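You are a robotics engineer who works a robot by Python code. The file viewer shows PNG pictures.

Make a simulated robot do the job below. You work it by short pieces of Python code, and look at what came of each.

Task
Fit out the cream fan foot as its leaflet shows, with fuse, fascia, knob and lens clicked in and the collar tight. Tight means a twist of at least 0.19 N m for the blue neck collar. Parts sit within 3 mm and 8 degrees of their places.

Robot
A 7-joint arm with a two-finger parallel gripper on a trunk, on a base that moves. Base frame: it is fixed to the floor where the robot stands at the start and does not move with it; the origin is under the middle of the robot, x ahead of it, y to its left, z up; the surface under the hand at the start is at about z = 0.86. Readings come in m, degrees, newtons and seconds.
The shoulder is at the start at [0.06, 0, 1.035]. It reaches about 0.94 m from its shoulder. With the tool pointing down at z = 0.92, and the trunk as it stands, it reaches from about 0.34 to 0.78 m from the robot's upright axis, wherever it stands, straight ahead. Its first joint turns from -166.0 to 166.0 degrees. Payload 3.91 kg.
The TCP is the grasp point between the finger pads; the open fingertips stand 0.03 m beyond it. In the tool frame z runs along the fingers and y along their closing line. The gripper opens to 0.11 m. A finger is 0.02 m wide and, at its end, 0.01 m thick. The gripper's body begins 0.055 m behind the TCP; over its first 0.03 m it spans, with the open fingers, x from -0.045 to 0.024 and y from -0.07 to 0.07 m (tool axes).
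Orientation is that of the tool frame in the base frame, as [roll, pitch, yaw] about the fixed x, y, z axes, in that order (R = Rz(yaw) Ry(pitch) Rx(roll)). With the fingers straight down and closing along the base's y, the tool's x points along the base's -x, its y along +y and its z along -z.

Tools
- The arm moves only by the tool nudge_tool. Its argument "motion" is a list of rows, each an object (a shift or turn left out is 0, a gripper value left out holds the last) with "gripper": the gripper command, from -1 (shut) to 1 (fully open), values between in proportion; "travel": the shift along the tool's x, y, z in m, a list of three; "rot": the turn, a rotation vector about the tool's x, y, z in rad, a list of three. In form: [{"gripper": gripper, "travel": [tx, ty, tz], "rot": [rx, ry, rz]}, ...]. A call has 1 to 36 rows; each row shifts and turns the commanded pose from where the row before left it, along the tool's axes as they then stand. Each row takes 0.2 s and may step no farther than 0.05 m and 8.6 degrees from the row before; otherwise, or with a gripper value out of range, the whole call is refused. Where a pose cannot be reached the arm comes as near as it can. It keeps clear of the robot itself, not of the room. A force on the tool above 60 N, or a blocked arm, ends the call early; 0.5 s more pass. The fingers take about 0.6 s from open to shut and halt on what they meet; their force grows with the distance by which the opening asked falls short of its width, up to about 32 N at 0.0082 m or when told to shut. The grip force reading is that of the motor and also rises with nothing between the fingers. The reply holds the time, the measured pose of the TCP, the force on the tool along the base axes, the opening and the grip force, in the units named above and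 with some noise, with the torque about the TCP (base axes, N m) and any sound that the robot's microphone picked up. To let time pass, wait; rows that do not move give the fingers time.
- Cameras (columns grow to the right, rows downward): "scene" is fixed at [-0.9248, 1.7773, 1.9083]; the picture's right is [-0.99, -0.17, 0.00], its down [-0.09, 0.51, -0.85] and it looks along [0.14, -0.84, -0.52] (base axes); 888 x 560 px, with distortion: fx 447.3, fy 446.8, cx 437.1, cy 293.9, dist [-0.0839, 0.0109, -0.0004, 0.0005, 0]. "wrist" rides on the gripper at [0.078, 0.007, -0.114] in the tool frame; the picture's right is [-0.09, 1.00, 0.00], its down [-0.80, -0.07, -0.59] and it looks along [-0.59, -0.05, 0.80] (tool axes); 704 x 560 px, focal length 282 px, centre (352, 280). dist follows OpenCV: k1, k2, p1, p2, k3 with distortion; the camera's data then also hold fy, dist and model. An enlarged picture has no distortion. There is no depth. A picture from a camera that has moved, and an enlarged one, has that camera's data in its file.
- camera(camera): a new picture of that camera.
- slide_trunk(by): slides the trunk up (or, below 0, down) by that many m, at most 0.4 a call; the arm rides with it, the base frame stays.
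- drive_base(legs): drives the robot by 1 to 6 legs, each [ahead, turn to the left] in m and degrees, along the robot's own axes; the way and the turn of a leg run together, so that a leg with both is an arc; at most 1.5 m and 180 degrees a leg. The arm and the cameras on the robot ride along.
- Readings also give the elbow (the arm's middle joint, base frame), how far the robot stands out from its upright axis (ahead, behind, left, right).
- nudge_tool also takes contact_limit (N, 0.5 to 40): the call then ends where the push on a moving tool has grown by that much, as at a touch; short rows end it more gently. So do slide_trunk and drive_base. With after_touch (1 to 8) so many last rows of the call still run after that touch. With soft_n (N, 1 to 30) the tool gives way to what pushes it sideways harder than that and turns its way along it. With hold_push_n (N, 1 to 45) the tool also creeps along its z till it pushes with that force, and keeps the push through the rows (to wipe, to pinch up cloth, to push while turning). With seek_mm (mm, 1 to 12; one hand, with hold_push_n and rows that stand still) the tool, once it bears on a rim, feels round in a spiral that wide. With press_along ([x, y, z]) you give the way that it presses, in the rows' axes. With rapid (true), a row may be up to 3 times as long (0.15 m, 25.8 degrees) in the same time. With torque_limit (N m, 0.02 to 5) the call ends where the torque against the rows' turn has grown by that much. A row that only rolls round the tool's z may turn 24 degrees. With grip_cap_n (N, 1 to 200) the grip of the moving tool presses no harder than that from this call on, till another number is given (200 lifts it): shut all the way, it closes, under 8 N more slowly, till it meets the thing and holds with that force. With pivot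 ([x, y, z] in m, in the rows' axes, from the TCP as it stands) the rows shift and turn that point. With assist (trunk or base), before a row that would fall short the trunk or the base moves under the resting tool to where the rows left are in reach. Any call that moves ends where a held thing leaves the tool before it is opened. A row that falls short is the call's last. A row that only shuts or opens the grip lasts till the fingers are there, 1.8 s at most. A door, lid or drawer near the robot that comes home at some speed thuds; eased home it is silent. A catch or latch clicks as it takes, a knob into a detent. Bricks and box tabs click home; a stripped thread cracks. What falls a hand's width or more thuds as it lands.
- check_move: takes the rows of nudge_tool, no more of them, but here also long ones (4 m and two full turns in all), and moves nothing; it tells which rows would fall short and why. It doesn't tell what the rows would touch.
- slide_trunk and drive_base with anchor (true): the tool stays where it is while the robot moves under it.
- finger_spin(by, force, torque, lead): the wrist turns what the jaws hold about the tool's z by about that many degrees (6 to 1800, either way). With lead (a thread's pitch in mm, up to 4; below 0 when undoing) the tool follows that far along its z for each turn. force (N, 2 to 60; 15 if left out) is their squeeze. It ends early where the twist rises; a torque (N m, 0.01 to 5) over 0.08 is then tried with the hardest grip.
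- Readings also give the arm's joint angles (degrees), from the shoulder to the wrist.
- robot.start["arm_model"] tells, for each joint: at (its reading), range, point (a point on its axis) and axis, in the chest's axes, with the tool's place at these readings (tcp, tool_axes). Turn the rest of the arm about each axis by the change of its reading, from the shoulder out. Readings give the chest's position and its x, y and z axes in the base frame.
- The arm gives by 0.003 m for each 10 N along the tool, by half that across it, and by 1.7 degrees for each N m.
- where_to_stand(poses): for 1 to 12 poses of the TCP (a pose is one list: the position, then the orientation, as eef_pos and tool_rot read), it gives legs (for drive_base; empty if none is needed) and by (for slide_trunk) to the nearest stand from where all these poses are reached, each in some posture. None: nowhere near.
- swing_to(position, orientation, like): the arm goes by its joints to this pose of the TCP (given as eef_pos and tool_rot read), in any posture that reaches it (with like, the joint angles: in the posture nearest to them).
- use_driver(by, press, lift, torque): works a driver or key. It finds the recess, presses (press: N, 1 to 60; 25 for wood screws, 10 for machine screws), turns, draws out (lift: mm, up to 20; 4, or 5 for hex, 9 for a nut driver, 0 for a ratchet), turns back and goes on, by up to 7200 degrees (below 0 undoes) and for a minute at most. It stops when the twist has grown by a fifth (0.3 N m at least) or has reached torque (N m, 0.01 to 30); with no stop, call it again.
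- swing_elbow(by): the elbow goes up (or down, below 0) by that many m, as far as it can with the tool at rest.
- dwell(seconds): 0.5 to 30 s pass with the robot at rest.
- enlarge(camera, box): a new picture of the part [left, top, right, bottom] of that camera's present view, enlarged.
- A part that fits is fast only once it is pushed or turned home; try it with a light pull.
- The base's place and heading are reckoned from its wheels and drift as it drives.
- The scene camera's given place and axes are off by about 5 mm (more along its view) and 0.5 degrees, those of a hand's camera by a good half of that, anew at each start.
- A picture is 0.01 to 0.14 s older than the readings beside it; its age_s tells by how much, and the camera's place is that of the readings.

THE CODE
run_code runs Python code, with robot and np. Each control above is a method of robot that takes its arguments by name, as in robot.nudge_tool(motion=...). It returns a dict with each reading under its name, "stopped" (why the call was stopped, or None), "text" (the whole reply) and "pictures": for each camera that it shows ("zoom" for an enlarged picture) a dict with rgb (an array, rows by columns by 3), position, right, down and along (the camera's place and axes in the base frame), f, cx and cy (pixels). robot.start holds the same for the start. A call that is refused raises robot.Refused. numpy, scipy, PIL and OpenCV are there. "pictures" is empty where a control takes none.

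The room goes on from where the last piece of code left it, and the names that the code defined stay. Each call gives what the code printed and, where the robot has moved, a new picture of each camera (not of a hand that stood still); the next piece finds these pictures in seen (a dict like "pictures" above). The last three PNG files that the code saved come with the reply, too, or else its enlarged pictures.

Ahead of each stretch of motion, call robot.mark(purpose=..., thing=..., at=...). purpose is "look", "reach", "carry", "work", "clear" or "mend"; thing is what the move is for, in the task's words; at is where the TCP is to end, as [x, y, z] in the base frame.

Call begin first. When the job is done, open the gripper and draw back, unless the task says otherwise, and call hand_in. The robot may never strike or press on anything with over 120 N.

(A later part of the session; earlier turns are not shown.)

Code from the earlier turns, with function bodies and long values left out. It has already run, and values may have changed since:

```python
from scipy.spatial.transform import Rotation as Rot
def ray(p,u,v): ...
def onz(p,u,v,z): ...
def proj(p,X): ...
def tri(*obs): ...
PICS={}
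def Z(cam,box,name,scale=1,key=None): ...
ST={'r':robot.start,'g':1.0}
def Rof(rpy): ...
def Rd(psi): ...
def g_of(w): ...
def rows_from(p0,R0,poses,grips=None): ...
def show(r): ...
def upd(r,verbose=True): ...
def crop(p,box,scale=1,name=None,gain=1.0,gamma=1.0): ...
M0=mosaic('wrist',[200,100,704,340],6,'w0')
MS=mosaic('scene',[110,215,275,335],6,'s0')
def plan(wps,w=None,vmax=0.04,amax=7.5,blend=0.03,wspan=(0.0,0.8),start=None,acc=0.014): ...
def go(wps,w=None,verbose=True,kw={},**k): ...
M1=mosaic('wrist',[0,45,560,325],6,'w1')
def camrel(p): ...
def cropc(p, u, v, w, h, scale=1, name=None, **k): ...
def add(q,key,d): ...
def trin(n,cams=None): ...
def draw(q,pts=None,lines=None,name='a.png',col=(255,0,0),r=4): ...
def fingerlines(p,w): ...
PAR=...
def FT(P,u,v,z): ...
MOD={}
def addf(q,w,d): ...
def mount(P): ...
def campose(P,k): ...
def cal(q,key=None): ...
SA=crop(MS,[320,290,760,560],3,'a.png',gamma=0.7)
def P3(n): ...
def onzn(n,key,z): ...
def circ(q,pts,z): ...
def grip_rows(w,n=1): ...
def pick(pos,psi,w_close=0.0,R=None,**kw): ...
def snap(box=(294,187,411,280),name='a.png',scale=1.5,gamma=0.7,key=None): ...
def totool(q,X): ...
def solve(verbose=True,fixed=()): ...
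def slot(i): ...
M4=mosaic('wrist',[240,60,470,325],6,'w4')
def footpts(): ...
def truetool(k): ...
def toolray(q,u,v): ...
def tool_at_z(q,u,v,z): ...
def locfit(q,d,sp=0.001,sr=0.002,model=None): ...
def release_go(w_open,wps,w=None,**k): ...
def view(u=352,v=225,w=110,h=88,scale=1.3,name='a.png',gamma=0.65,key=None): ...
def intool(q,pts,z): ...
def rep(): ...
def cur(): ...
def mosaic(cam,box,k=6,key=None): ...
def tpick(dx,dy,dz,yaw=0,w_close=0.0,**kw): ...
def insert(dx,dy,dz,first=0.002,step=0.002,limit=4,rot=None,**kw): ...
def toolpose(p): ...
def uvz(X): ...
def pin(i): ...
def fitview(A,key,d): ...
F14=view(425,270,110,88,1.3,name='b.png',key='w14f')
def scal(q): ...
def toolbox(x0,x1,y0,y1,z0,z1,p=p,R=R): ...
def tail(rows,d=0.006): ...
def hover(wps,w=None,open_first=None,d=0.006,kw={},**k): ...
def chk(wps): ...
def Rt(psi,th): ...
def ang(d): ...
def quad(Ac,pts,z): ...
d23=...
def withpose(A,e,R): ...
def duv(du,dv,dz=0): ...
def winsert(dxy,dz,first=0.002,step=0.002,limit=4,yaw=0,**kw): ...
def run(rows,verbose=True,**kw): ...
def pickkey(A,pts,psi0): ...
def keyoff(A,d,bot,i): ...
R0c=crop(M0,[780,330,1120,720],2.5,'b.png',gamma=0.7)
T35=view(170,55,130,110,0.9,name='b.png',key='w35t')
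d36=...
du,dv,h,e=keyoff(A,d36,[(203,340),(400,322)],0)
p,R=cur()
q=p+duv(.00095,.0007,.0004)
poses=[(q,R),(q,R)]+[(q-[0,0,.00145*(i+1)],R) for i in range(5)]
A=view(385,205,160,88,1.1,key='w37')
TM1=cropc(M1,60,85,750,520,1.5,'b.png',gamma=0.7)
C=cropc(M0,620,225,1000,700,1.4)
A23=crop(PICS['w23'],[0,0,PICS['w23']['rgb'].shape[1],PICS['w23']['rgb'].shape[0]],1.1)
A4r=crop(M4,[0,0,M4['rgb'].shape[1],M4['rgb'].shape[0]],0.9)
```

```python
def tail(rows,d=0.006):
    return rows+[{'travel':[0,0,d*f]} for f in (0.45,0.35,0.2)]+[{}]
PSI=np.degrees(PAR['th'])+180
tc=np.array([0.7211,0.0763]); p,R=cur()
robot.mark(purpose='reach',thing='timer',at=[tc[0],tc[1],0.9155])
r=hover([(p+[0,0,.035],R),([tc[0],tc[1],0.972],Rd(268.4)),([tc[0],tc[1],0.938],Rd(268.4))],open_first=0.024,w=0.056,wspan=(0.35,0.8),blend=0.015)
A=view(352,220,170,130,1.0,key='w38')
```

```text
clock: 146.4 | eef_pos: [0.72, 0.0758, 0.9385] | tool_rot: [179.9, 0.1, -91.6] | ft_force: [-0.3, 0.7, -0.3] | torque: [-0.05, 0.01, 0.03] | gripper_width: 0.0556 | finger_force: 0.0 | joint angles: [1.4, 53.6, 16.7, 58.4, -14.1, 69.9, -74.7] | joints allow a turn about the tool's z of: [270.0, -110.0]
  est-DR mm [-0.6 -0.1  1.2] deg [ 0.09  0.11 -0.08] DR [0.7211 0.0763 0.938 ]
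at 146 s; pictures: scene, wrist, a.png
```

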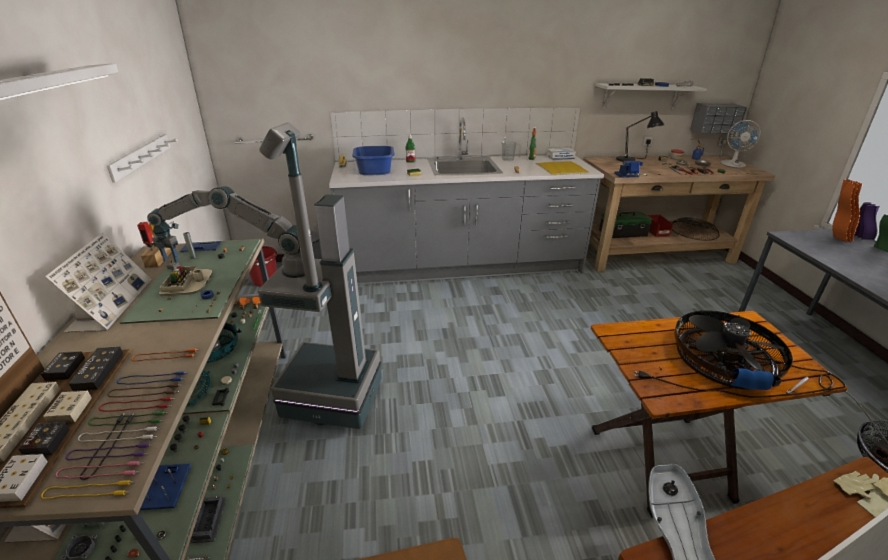

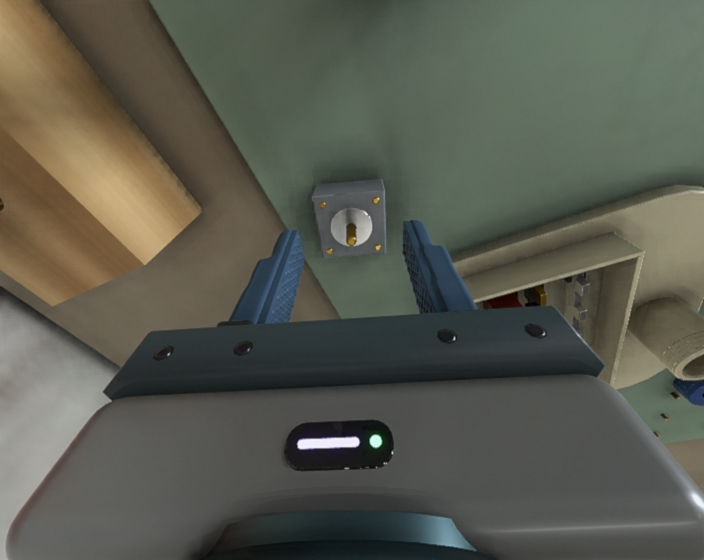

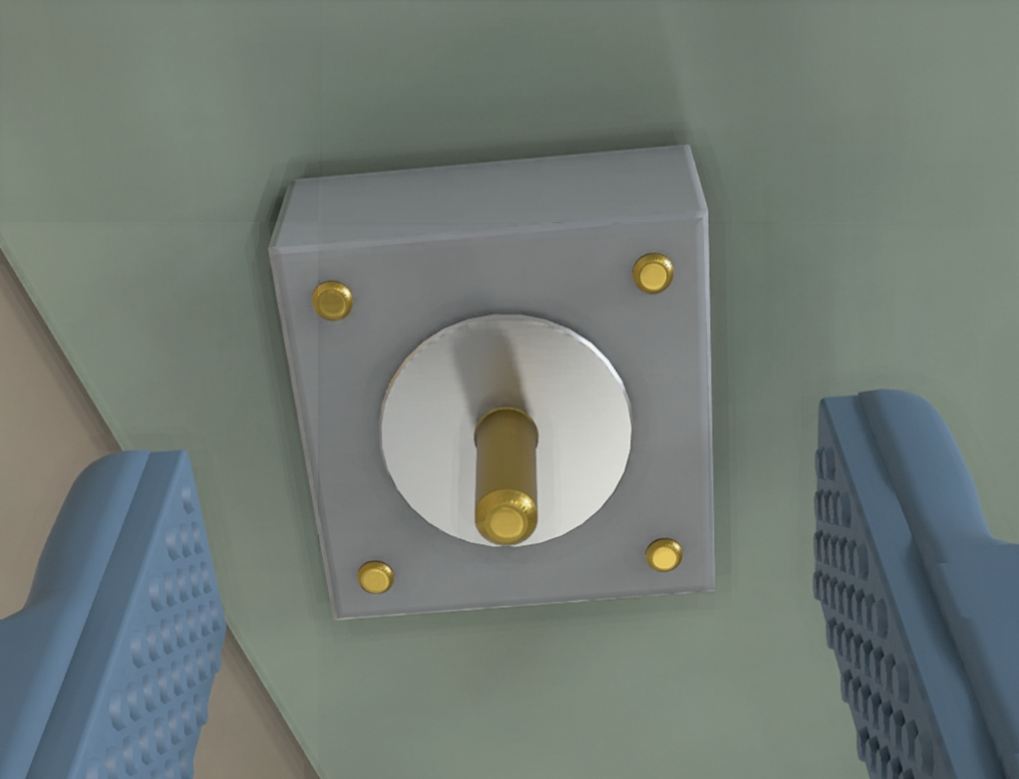

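```python
for z in [.891,.892,.893]: print(quad(cal(A),[(269,249),(708,212),(715,591),(335,620)],z))
print([onz(cal(A),u,v,.872) for u,v in [(293,181),(690,144)]])
c,L,an=quad(cal(A),[(269,249),(708,212),(715,591),(335,620)],0.8918); psi=270+np.mean(an)
Q=Rd(psi); G=np.array([c[0],c[1],0.915])-Q.apply([0,-.0001,0])
r=pick(G,None,0.03,R=Q); assert 0.039<r['gripper_width']<0.043
TB=Q.inv().apply(np.array([c[0],c[1],0.872])-G)
TU,TV=(PAR['tu0']+PAR['tu1'])/2,(PAR['tv0']+PAR['tv1'])/2
Q2=Rd(PSI); tgt=FT(PAR,TU,TV,0.8955)-Q2.apply(TB)
p,R=cur()
robot.mark(purpose='carry',thing='timer',at=list(tgt-[0,0,.013]))
r=hover([(p+[0,0,.066],R),([tgt[0],tgt[1],.981],Q2),(tgt,Q2)],blend=0.018)
A=view(375,205,200,176,1.0,key='w39')
```

```text
(array([0.7213, 0.0755, 0.891 ]), [41.7, 41.55, 41.61, 41.7], [-1.7, -1.5, -1.4, -1.4])
(array([0.7212, 0.075 , 0.892 ]), [41.43, 41.28, 41.34, 41.44], [-1.7, -1.5, -1.4, -1.4])
(array([0.7212, 0.0745, 0.893 ]), [41.17, 41.02, 41.08, 41.18], [-1.7, -1.5, -1.4, -1.4])
[array([0.7412, 0.0538, 0.872 ]), array([0.7   , 0.0547, 0.872 ])]
clock: 148.0 | eef_pos: [0.7208, 0.0731, 0.9149] | tool_rot: [179.9, 0.1, -91.6] | ft_force: [0.1, -0.1, -0.2] | mean force: [-0.23, -0.37, -0.12] | torque: [0.0, 0.0, -0.03] | gripper_width: 0.0411 | finger_force: 31.8 | joint angles: [1.5, 54.9, 16.5, 59.8, -14.4, 67.2, -74.6] | joints allow a turn about the tool's z of: [280.0, -110.0]
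  est-DR mm [ 0.2 -1.3  0.7] deg [ 0.14 -0.02 -0.16] DR [0.7211 0.0751 0.915 ]
  at [0.7211 0.0751 0.915 ] [-180.     0.   -91.5]
clock: 151.4 | eef_pos: [0.5733, 0.2729, 0.9382] | tool_rot: [179.9, 0.2, -74.3] | ft_force: [0.6, -0.1, -0.1] | torque: [0.0, -0.01, -0.03] | gripper_width: 0.0411 | finger_force: 32.0 | joint angles: [-13.5, 40.9, 22.1, 84.5, -16.6, 57.8, -66.1] | joints allow a turn about the tool's z of: [290.0, -130.0]
  est-DR mm [-1.2  0.6  0.4] deg [ 0.35  0.02 -0.22] DR [0.5749 0.273  0.9385]
at 151 s; pictures: scene, wrist, a.png
```

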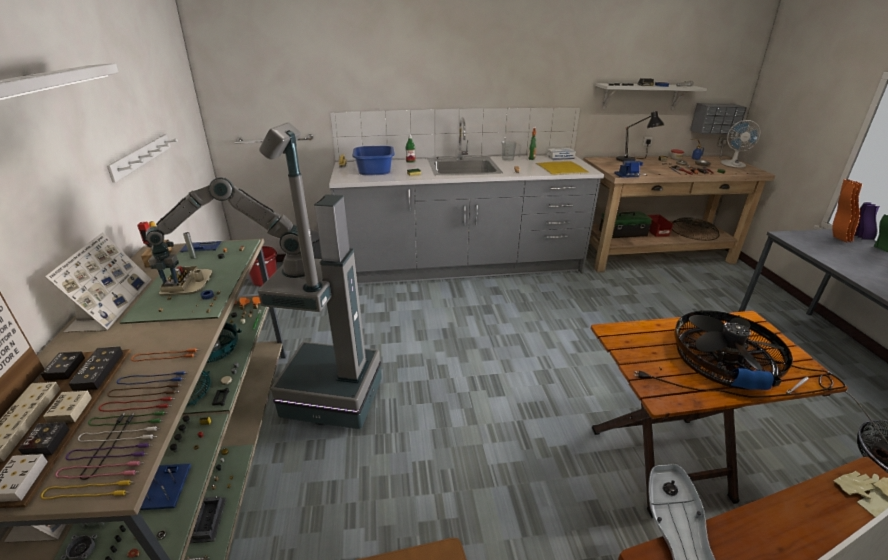

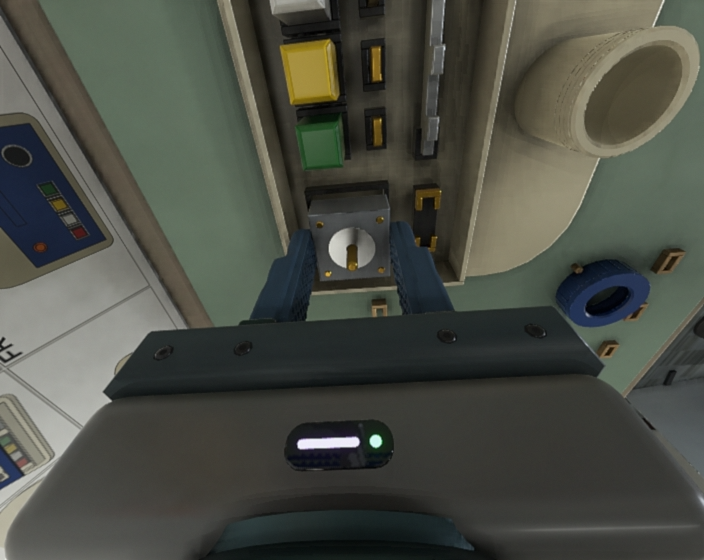

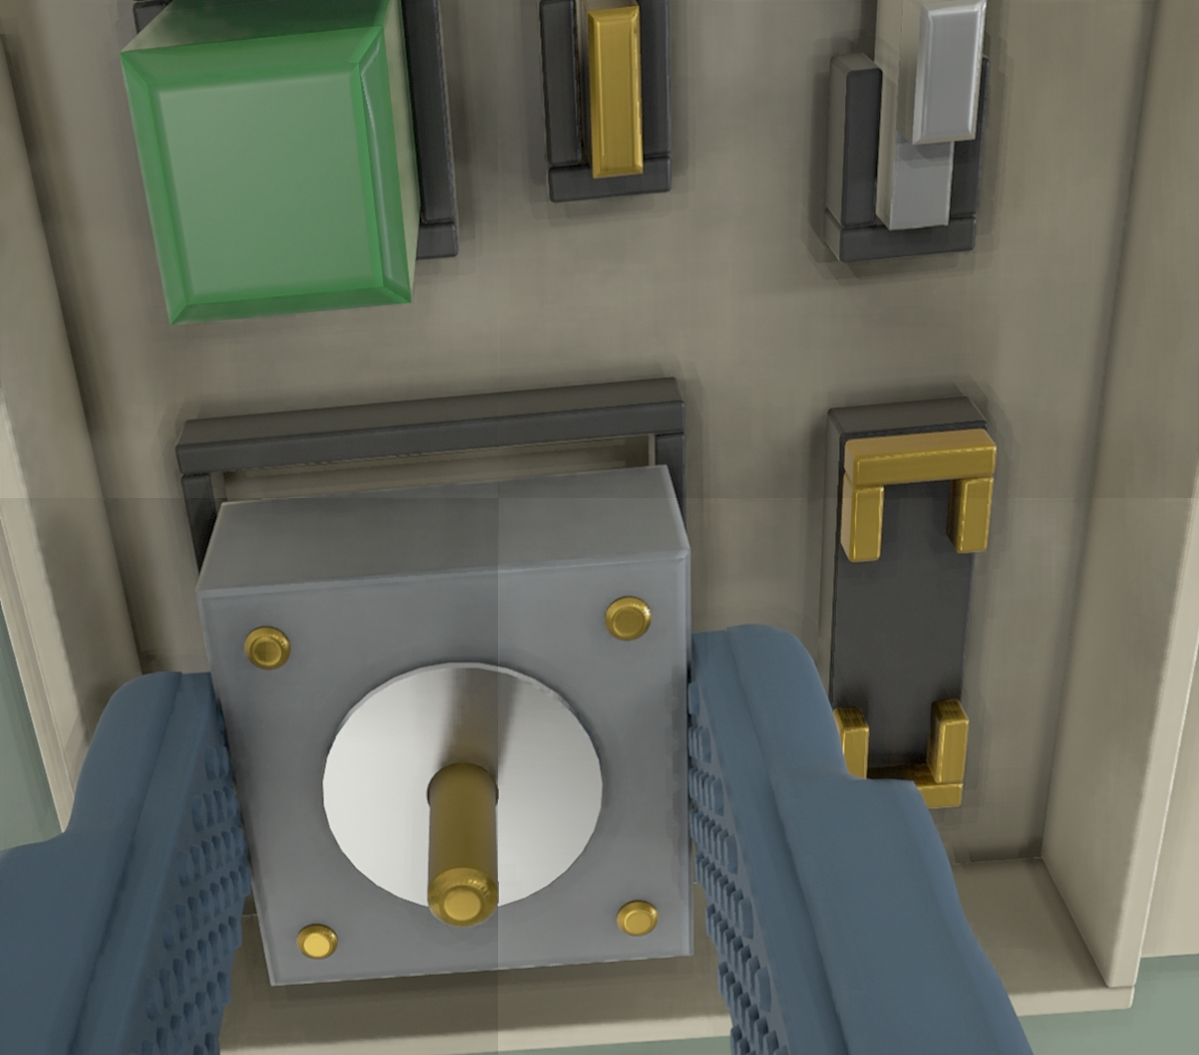

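```python
MOD['bh2FR']=lambda P:FT(P,.0938,-.046,.8910);MOD['bh2BR']=lambda P:FT(P,.0938,-.0578,.8910)
d39=dict(tFL=(177,449),tBL=(683,402),k3BR=(456,254),s3FR=(552,203),s3BR=(670,190),fFL=(855,458),fBL=(996,447),fBR=(961,805),boxBR=(1131,1007))
add(A,'w39',d39); solve(False)
e,R=locfit(A,dict(d39,bh2FR=(843,262),bh2BR=(975,250)),np.array([0.002,0.002,0.0007]),0.002); print(e,cur()[0],R.as_euler('xyz',degrees=True))
Ac=withpose(A,e,R); zb=(e+R.apply(TB))[2]; print(zb,PAR['ztf'])
print('bottom',[uvz(onz(Ac,u,v,zb)) for u,v in [(220,503),(667,465)]])
print('top',[uvz(onz(Ac,u,v,zb+.0197)) for u,v in [(198,594),(689,551),(692,955),(272,985)]])
print('frame outer/inner',[uvz(onz(Ac,u,v,PAR['ztf'])) for u,v in [(177,449),(683,402),(213,473),(655,434)]])
print('clips',[uvz(onz(Ac,u,v,PAR['zfu'])) for u,v in [(884,485),(963,479),(880,559),(957,553),(868,786),(938,782),(866,724),(942,718)]])
SO39=view(608,92,190,150,0.8,name='b.png',key='w39s')
```

```text
rms 0.87 worst [('fFL', 'w23', np.float64(3.3)), ('k1FL', 'w14', np.float64(2.9)), ('pin0', 'w4', np.float64(2.8)), ('fasc1', 'w0', np.float64(2.7)), ('k0FL', 'w12', np.float64(2.6)), ('k0BR', 'w1', np.float64(2.3))] fing [-0.1 -0.4 -0.3  1.2 -0.3 -0.8 -0.2 -1.  -0.3  1.5 -0.1 -1.4  0.2  0.3 -0.   0.7]
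locfit shift [-0.8  0.1  0.2 -0.4  0.1  1.9] res [0.6 0.8 1.  0.9 0.4 0.3 0.3 0.5 0.7 0.7 0.5]
[0.5741 0.2732 0.9387] [0.5749 0.273  0.9385] [179.9785  -0.0067 -74.1839]
0.895662354696233 0.8901224343453283
bottom [array([109. ,  11.9, 895.7]), array([109.1, -29.8, 895.7])]
top [array([109.5,  11.6, 915.4]), array([109.3, -29.7, 915.4]), array([150.8, -29.6, 915.4]), array([150.8,  11.7, 915.4])]
frame outer/inner [array([105.4,  16.1, 890.1]), array([105.2, -31.9, 890.1]), array([108. ,  13.1, 890.1]), array([108. , -29.3, 890.1])]
clips [array([112.9, -50. , 895.3]), array([113. , -57.3, 895.3]), array([120.2, -50. , 895.3]), array([120.2, -57.3, 895.3]), array([145.2, -50.2, 895.3]), array([145.4, -57.5, 895.3]), array([137.9, -49.6, 895.3]), array([137.9, -57.3, 895.3])]
at 151 s; pictures: b.png
```

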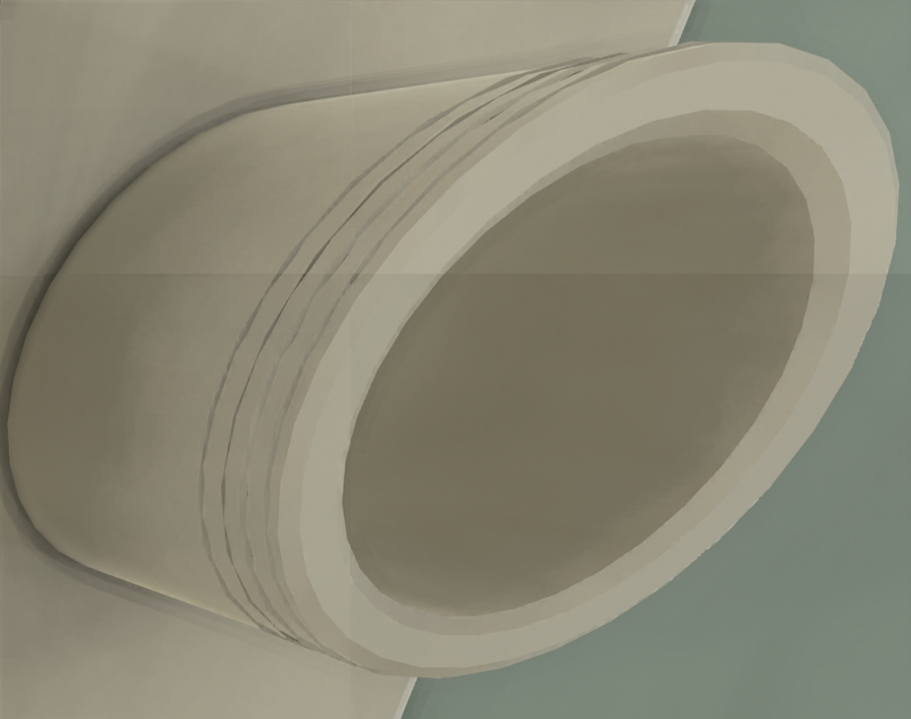

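```python
def wmove(dxy,dz,n=2,still=1,limit=4,yaw=0):
    p,R=cur(); R1=Rot.from_rotvec([0,0,np.radians(yaw)])*R
    q=p+[dxy[0],dxy[1],0]; poses=[(q-[0,0,dz*(i+1)/n],R1) for i in range(n)]; poses+=[poses[-1]]*still
    return run(rows_from(p,R,poses),contact_limit=limit)
r=wmove(duv(-.0005,.0008),0.0042)
A=view(375,195,200,88,1.0,key='w40')
```

```text
clock: 152.2 | eef_pos: [0.5748, 0.2715, 0.9332] | tool_rot: [179.9, 0.2, -74.3] | ft_force: [-0.8, -0.1, -0.4] | torque: [0.02, 0.02, 0.01] | gripper_width: 0.0411 | finger_force: 31.5 | joint angles: [-13.5, 41.3, 22.0, 84.4, -16.7, 57.5, -66.2] | joints allow a turn about the tool's z of: [290.0, -130.0]
  est-DR mm [-0.6 -0.3  0.7] deg [ 0.42  0.02 -0.2 ] DR [0.5758 0.2728 0.9343]
at 152 s; pictures: scene, wrist, a.png
```

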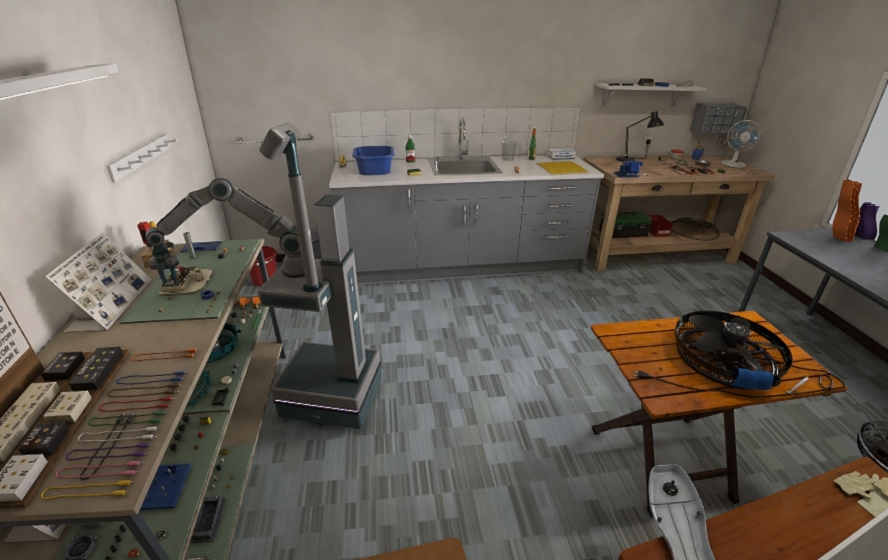

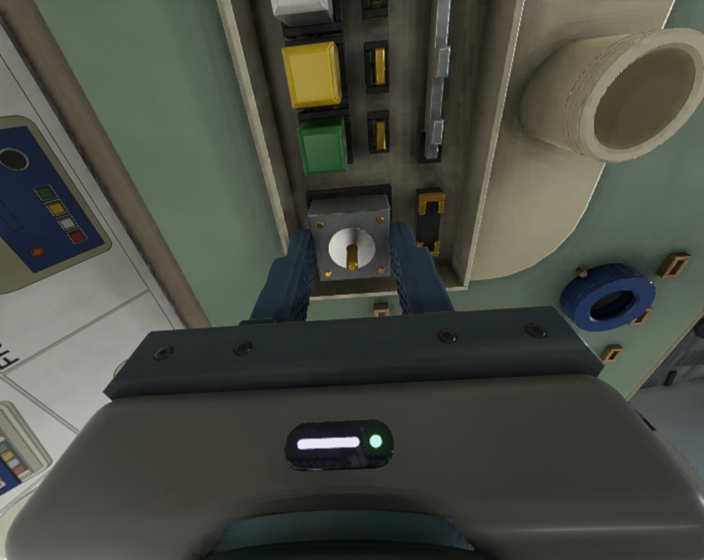

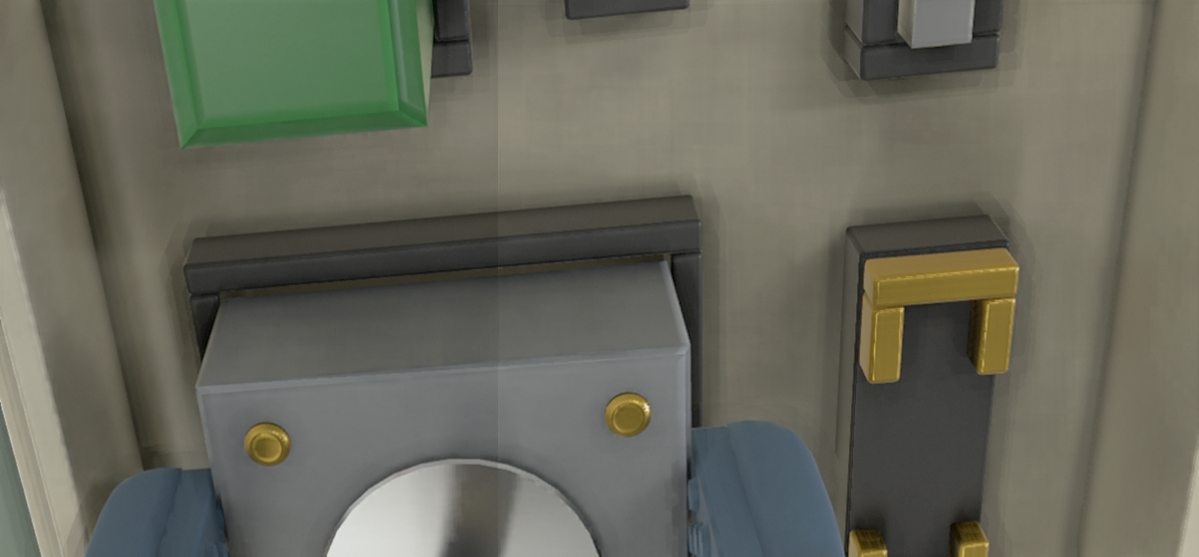

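```python
r=winsert(duv(.0001,-.0001),0.0095,first=0.001,step=0.0015,limit=4)
A=view(375,205,200,110,1.0,key='w41')
```

```text
clock: 154.4 | eef_pos: [0.5765, 0.272, 0.9274] | tool_rot: [179.9, 0.2, -74.3] | ft_force: [0.3, 0.2, 0.9] | torque: [-0.03, 0.01, -0.04] | gripper_width: 0.0411 | finger_force: 32.2 | joint angles: [-13.6, 41.8, 21.8, 84.7, -16.9, 56.7, -66.0] | joints allow a turn about the tool's z of: [290.0, -130.0] | stopped in row 7: the force on the tool changed by as much as was asked; the commanded pose now lies on the row's line, as far along as the tool got
  DR z from reading
  est-DR mm [0.4 0.  0. ] deg [ 0.36  0.12 -0.24] DR [0.5757 0.2728 0.9282]
  down mm 6.1
at 154 s; pictures: scene, wrist, a.png
```

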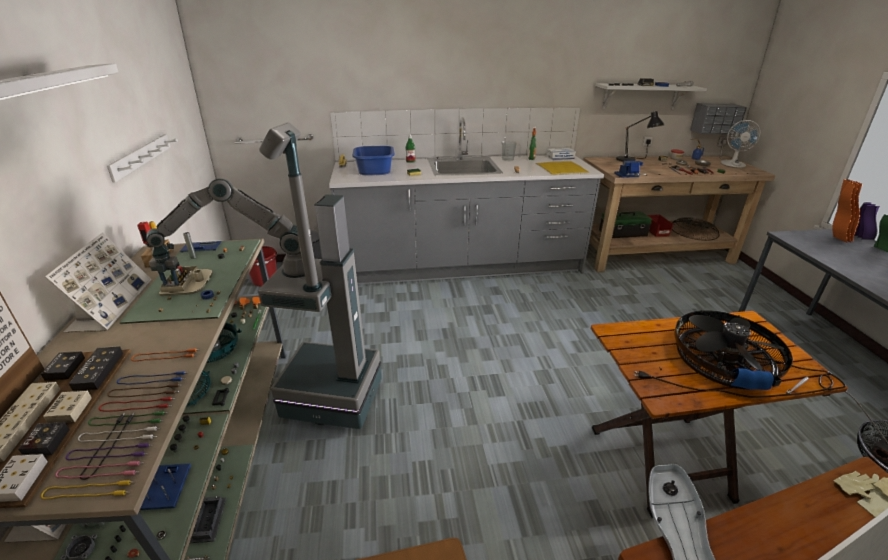

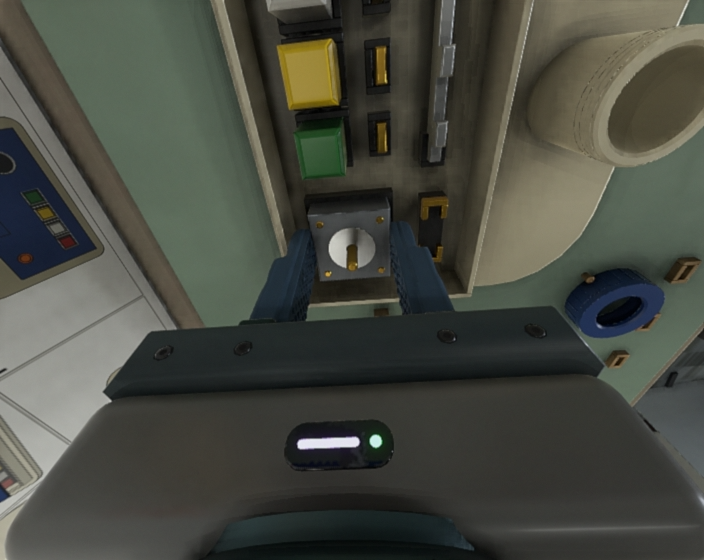

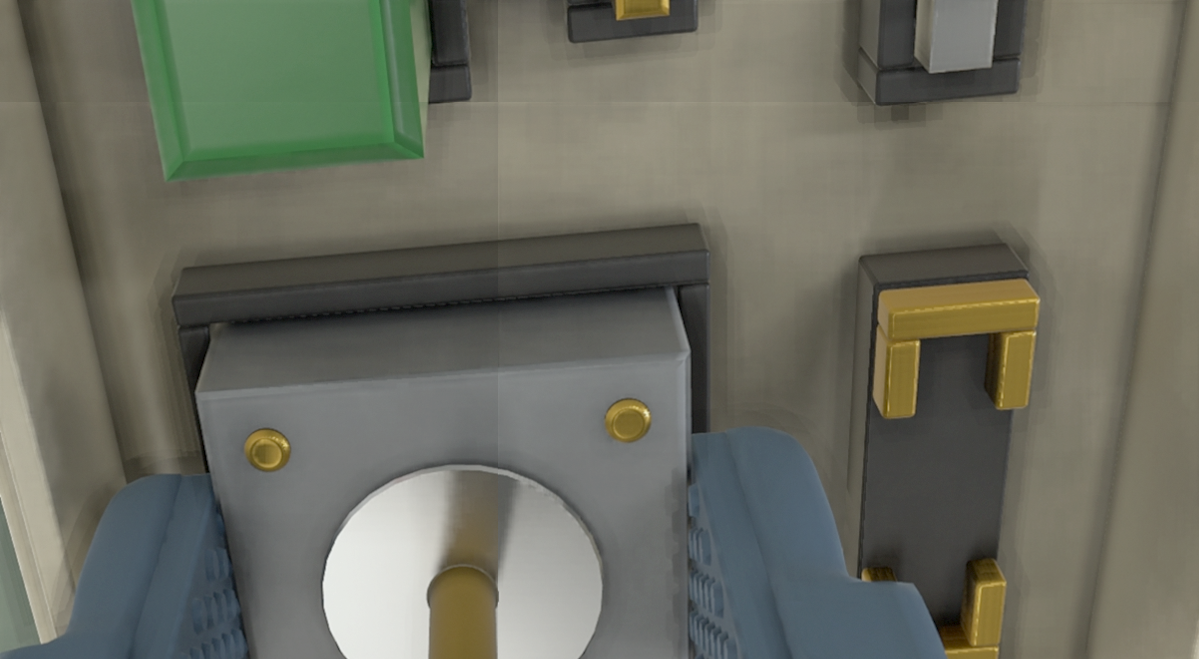

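```python
d41=dict(tFL=(173,298),tBL=(708,251),k3BR=(470,98),s3FR=(571,43),s3BR=(696,31),fFL=(889,314),fBL=(1040,302),bh2FR=(877,106),bh2BR=(1018,92))
e,R=locfit(A,d41,np.array([0.002,0.002,0.002]),0.002); print(e,cur()[0]); print('bottom',(e+R.apply(TB))[2],PAR['zf'])
Ac=withpose(A,e,R); print([uvz(onz(Ac,u,v,PAR['ztf'])) for u,v in [(211,323),(674,287)]],[uvz(onz(Ac,u,v,e[2]-.0233)) for u,v in [(198,396),(689,353)]])
# finger-frame height of the timer's corners
for z in [.042,.043,.044,.045]:
    a,b=tool_at_z(crop(PICS['w40'],[0,0,1199,557]),220,299,z),tool_at_z(crop(PICS['w40'],[0,0,1199,557]),667,261,z); print(z,a*1000,b*1000)
```

```text
locfit shift [-0.5 -0.2 -0.4  0.2  0.1 -0.1] res [0.3 0.8 0.6 0.8 0.5 0.9 1.3 0.2 1.1]
[0.5752 0.2727 0.9277] [0.5757 0.2728 0.9282]
bottom 0.8847457199244605 0.8825997219136021
[array([107.9,  13.1, 890.1]), array([108.2, -28.9, 890.1])] [array([108.8,  12.6, 904.4]), array([108.5, -28.7, 904.4])]
0.042 [ 20.967  -20.7407  42.    ] [20.9765 20.7521 42.    ]
0.043 [ 20.6025 -20.9194  43.    ] [20.612  20.8444 43.    ]
0.044 [ 20.238 -21.098  44.   ] [20.2475 20.9366 44.    ]
0.045 [ 19.8734 -21.2767  45.    ] [19.8831 21.0289 45.    ]
at 154 s; pictures: none, as the robot has not moved
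```

```python
robot.mark(purpose='work',thing='timer',at=list(cur()[0]-[0,0,.002]))
r=run([{'travel':[0,0,.001]}]*3+[{},{}])
A=view(375,205,200,110,1.0,key='w42')
```

```text
clock: 155.5 | eef_pos: [0.5765, 0.2721, 0.9273] | tool_rot: [179.9, 0.1, -74.3] | ft_force: [0.4, -1.0, 6.6] | mean force: [0.0, 0.04, 6.61] | torque: [-0.12, 0.07, -0.01] | gripper_width: 0.0411 | finger_force: 31.9 | joint angles: [-13.7, 41.9, 21.8, 84.6, -17.0, 56.8, -65.9] | joints allow a turn about the tool's z of: [290.0, -130.0]
  est-DR mm [0.4 0.1 2.9] deg [ 0.29  0.09 -0.25] DR [0.5757 0.2728 0.9252]
at 156 s; pictures: scene, wrist, a.png
```

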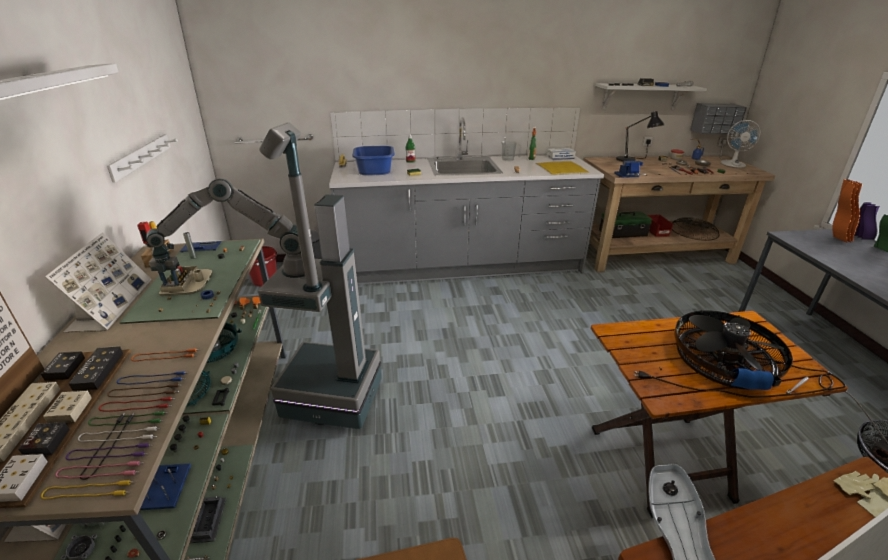

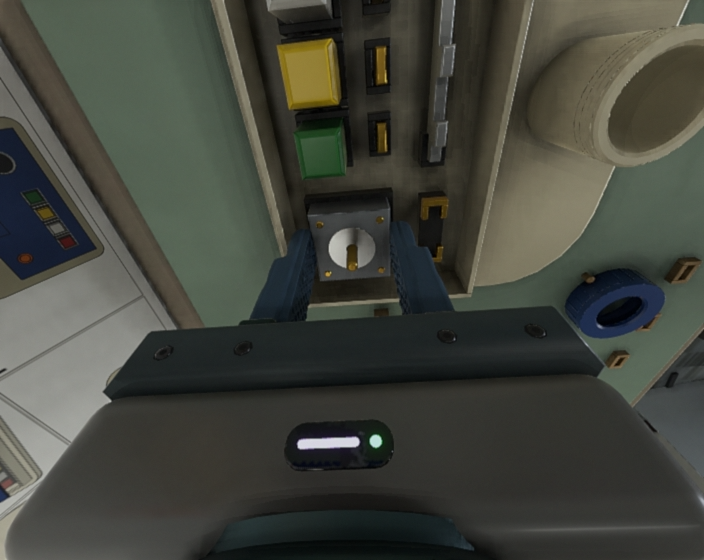

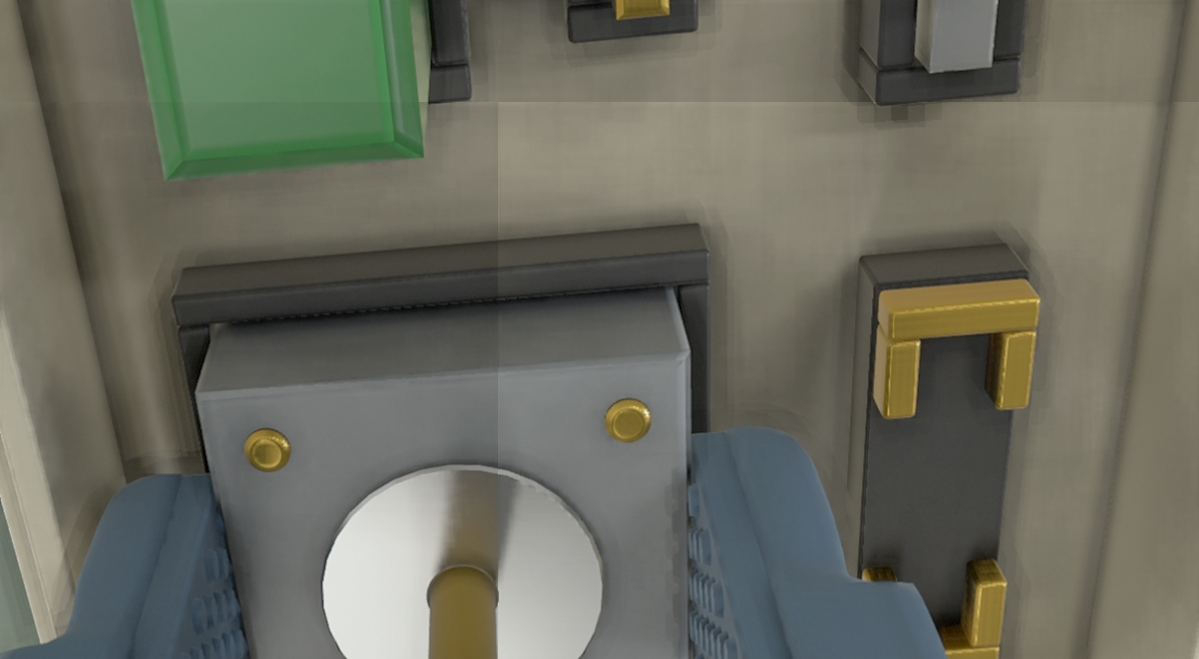

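```python
FS=scal(Z('scene',[232,240,248,254],'a.png',1.2))
F34b=crop(PICS['w34'],[280,340,600,660],3,'b.png',gamma=0.7)
C2=cropc(M0,680,191,420,260,3,'c.png',gamma=0.6)
```

```text
at 156 s; pictures: a.png, b.png, c.png
```

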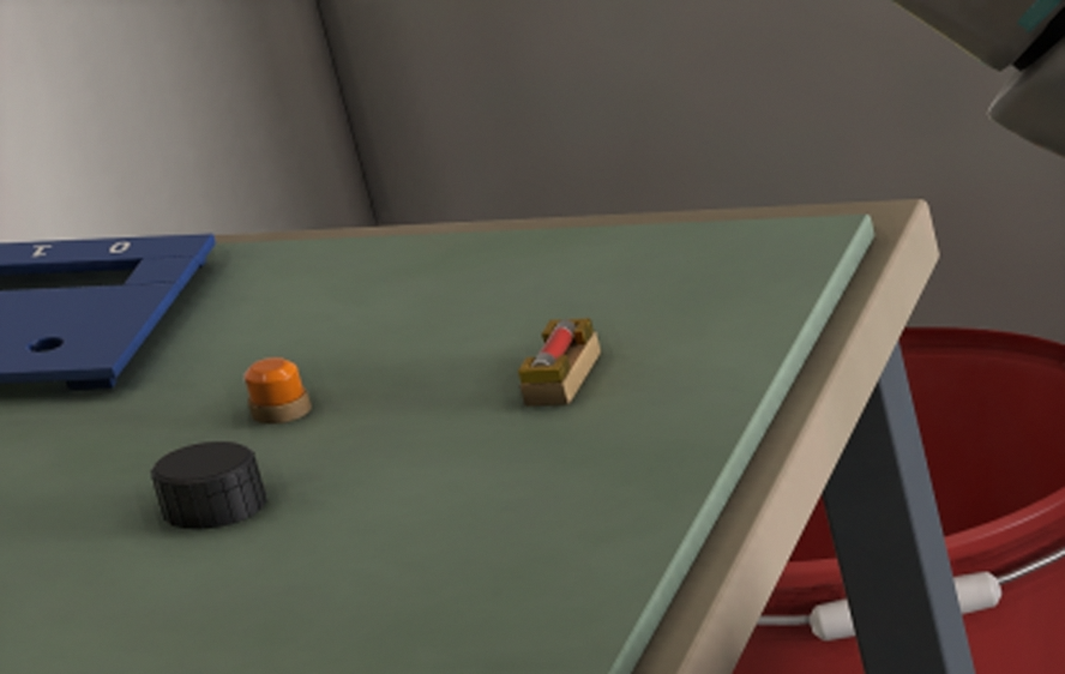

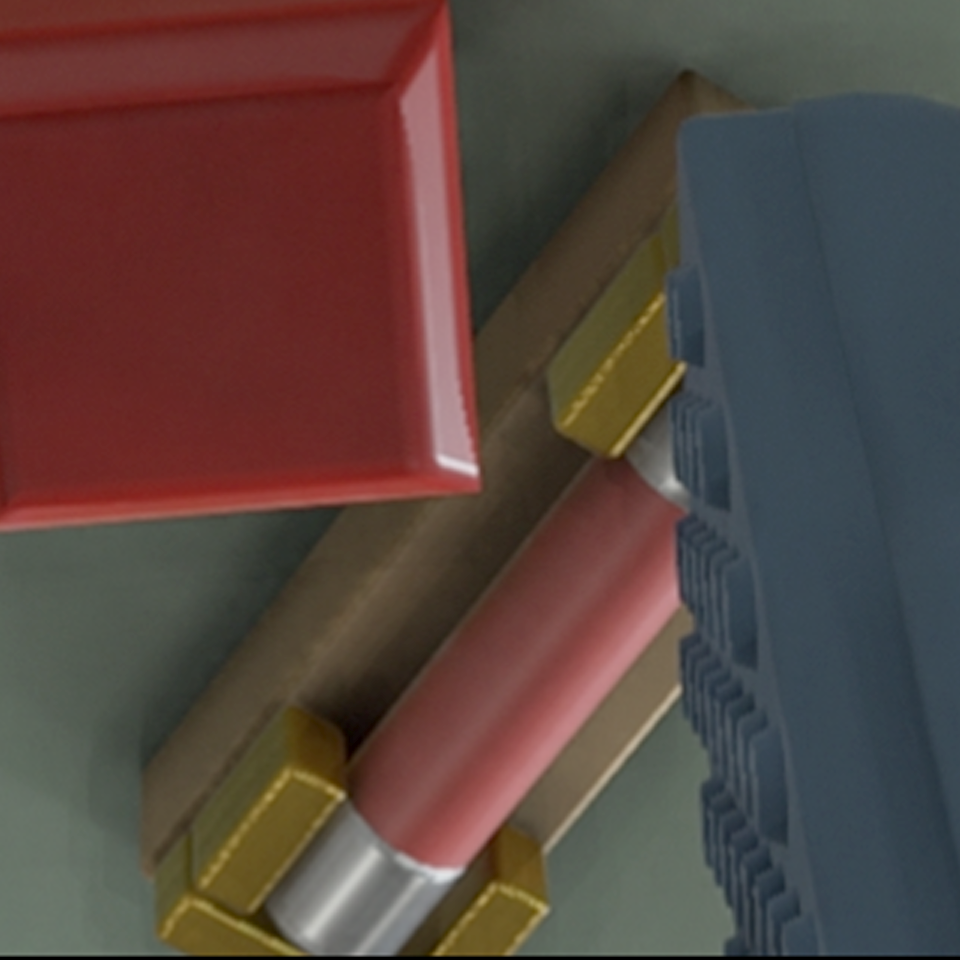

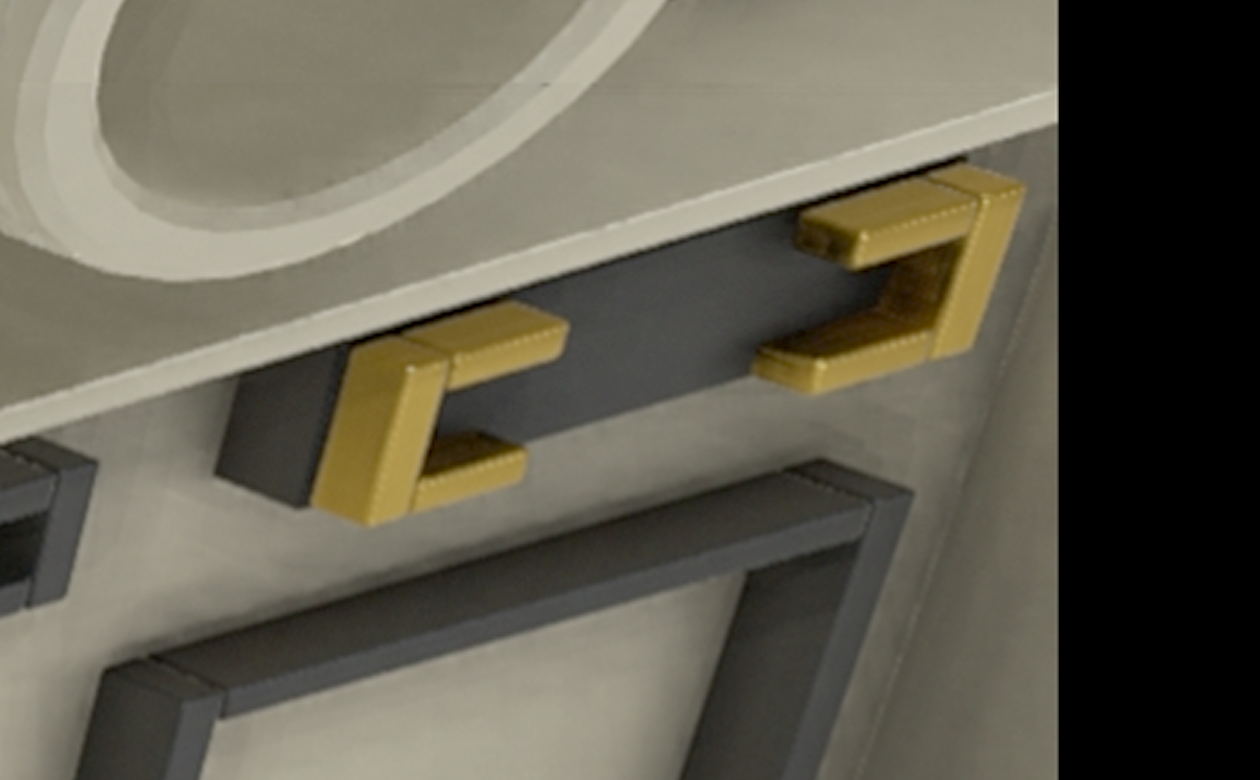

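```python
Rc=cal(R0c,'w0')
print(quad(Rc,[(193,297),(595,140),(647,284),(247,437)],0.8845))
print([onz(Rc,u,v,.8715) for u,v in [(188,258),(598,99)]])
Fc=cal(F34b)
for z in [.883,.8845,.886]: print(z,[onz(Fc,u,v,z) for u,v in [(342,792),(612,457),(502,887),(160,937)]],[onz(Rc,u,v,z) for u,v in [(530,289),(340,368),(501,213),(595,140)]])
Cc=cal(C2,'w0')
print([uvz(onz(Cc,u,v,z)) for (u,v),z in [((218,475),.8828),((305,508),.8905),((368,526),.8954)]])
```

```text
(array([ 0.4774, -0.1723,  0.8845]), [37.83, 13.26, 38.28, 13.27], [15.8, 17.6, 15.8, 15.7])
[array([ 0.4764, -0.1932,  0.8715]), array([ 0.4657, -0.1551,  0.8715])]
0.883 [array([ 0.4793, -0.1627,  0.883 ]), array([ 0.4842, -0.1804,  0.883 ]), array([ 0.4715, -0.1647,  0.883 ]), array([ 0.4788, -0.1525,  0.883 ])] [array([ 0.4785, -0.1623,  0.883 ]), array([ 0.484 , -0.1799,  0.883 ]), array([ 0.4717, -0.1645,  0.883 ]), array([ 0.4663, -0.1559,  0.883 ])]
0.8845 [array([ 0.4801, -0.1633,  0.8845]), array([ 0.485 , -0.1809,  0.8845]), array([ 0.4723, -0.1653,  0.8845]), array([ 0.4795, -0.1532,  0.8845])] [array([ 0.4781, -0.1624,  0.8845]), array([ 0.4835, -0.1798,  0.8845]), array([ 0.4713, -0.1645,  0.8845]), array([ 0.4659, -0.156 ,  0.8845])]
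0.886 [array([ 0.4808, -0.1639,  0.886 ]), array([ 0.4857, -0.1813,  0.886 ]), array([ 0.4731, -0.1659,  0.886 ]), array([ 0.4803, -0.1538,  0.886 ])] [array([ 0.4776, -0.1624,  0.886 ]), array([ 0.4831, -0.1798,  0.886 ]), array([ 0.4709, -0.1646,  0.886 ]), array([ 0.4655, -0.156 ,  0.886 ])]
[array([109.9, -47. , 882.8]), array([109.8, -47.2, 890.5]), array([110.1, -47.5, 895.4])]
at 156 s; pictures: none, as the robot has not moved
```

```python
CORN=np.array([-0.010,0,0.030]); FTH=-22
Q=Rt(285.8,FTH); fz=0.884
Cw=np.array([0.4778,-0.1724,fz-0.004])+duv(.0038,0); G=Cw-Q.apply(CORN); print(G)
p,R=cur()
chk([(p+[0,0,.05],R),(G+[0,0,.05],Q),(G,Q)])
def whover(wps,w=None,open_first=None,d=0.006,kw={},**k):
    """path whose last d metres go slowly straight down"""
    q,Q=wps[-1]; wps=wps[:-1]+[(np.array(q)+[0,0,d],Q)]
    g=ST['g']; pre=[]
    if open_first is not None: ST['g']=g_of(open_first); pre=[{'gripper':g_of(open_first)}]
    rows,poses=plan(wps,w,**k); ST['g']=g
    rows=pre+rows+[{'travel':[float(x) for x in Q.inv().apply([0,0,-d*f])]} for f in (0.45,0.35,0.2)]+[{}]; assert len(rows)<=36,len(rows)
    return run(rows,**kw)
robot.mark(purpose='reach',thing='fuse',at=list(G))
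r=whover([(p+[0,0,.056],R),(G+[0,0,.06],Q),(G+[0,0,.010],Q)],open_first=0.045,w=0.014,wspan=(0.3,0.7),blend=0.018)
A=view(352,250,110,110,1.4,key='w43')
FS=scal(Z('scene',[226,232,250,254],'b.png',1.0))
```

```text
[ 0.4762 -0.1669  0.9116]
every row is in reach
clock: 160.8 | eef_pos: [0.4756, -0.1679, 0.9189] | tool_rot: [179.9, -21.9, -74.2] | ft_force: [1.2, -0.2, -0.7] | torque: [-0.04, -0.03, 0.0] | gripper_width: 0.0138 | finger_force: 0.1 | joint angles: [15.5, 21.3, 2.5, 123.5, -41.6, 31.0, -83.8] | joints allow a turn about the tool's z of: [350.0, -100.0]
  est-DR mm [-1.3 -0.5 -0.7] deg [ 0.2  -0.01 -0.08] DR [ 0.4762 -0.1669  0.9216]
at 161 s; pictures: scene, wrist, a.png, b.png
```

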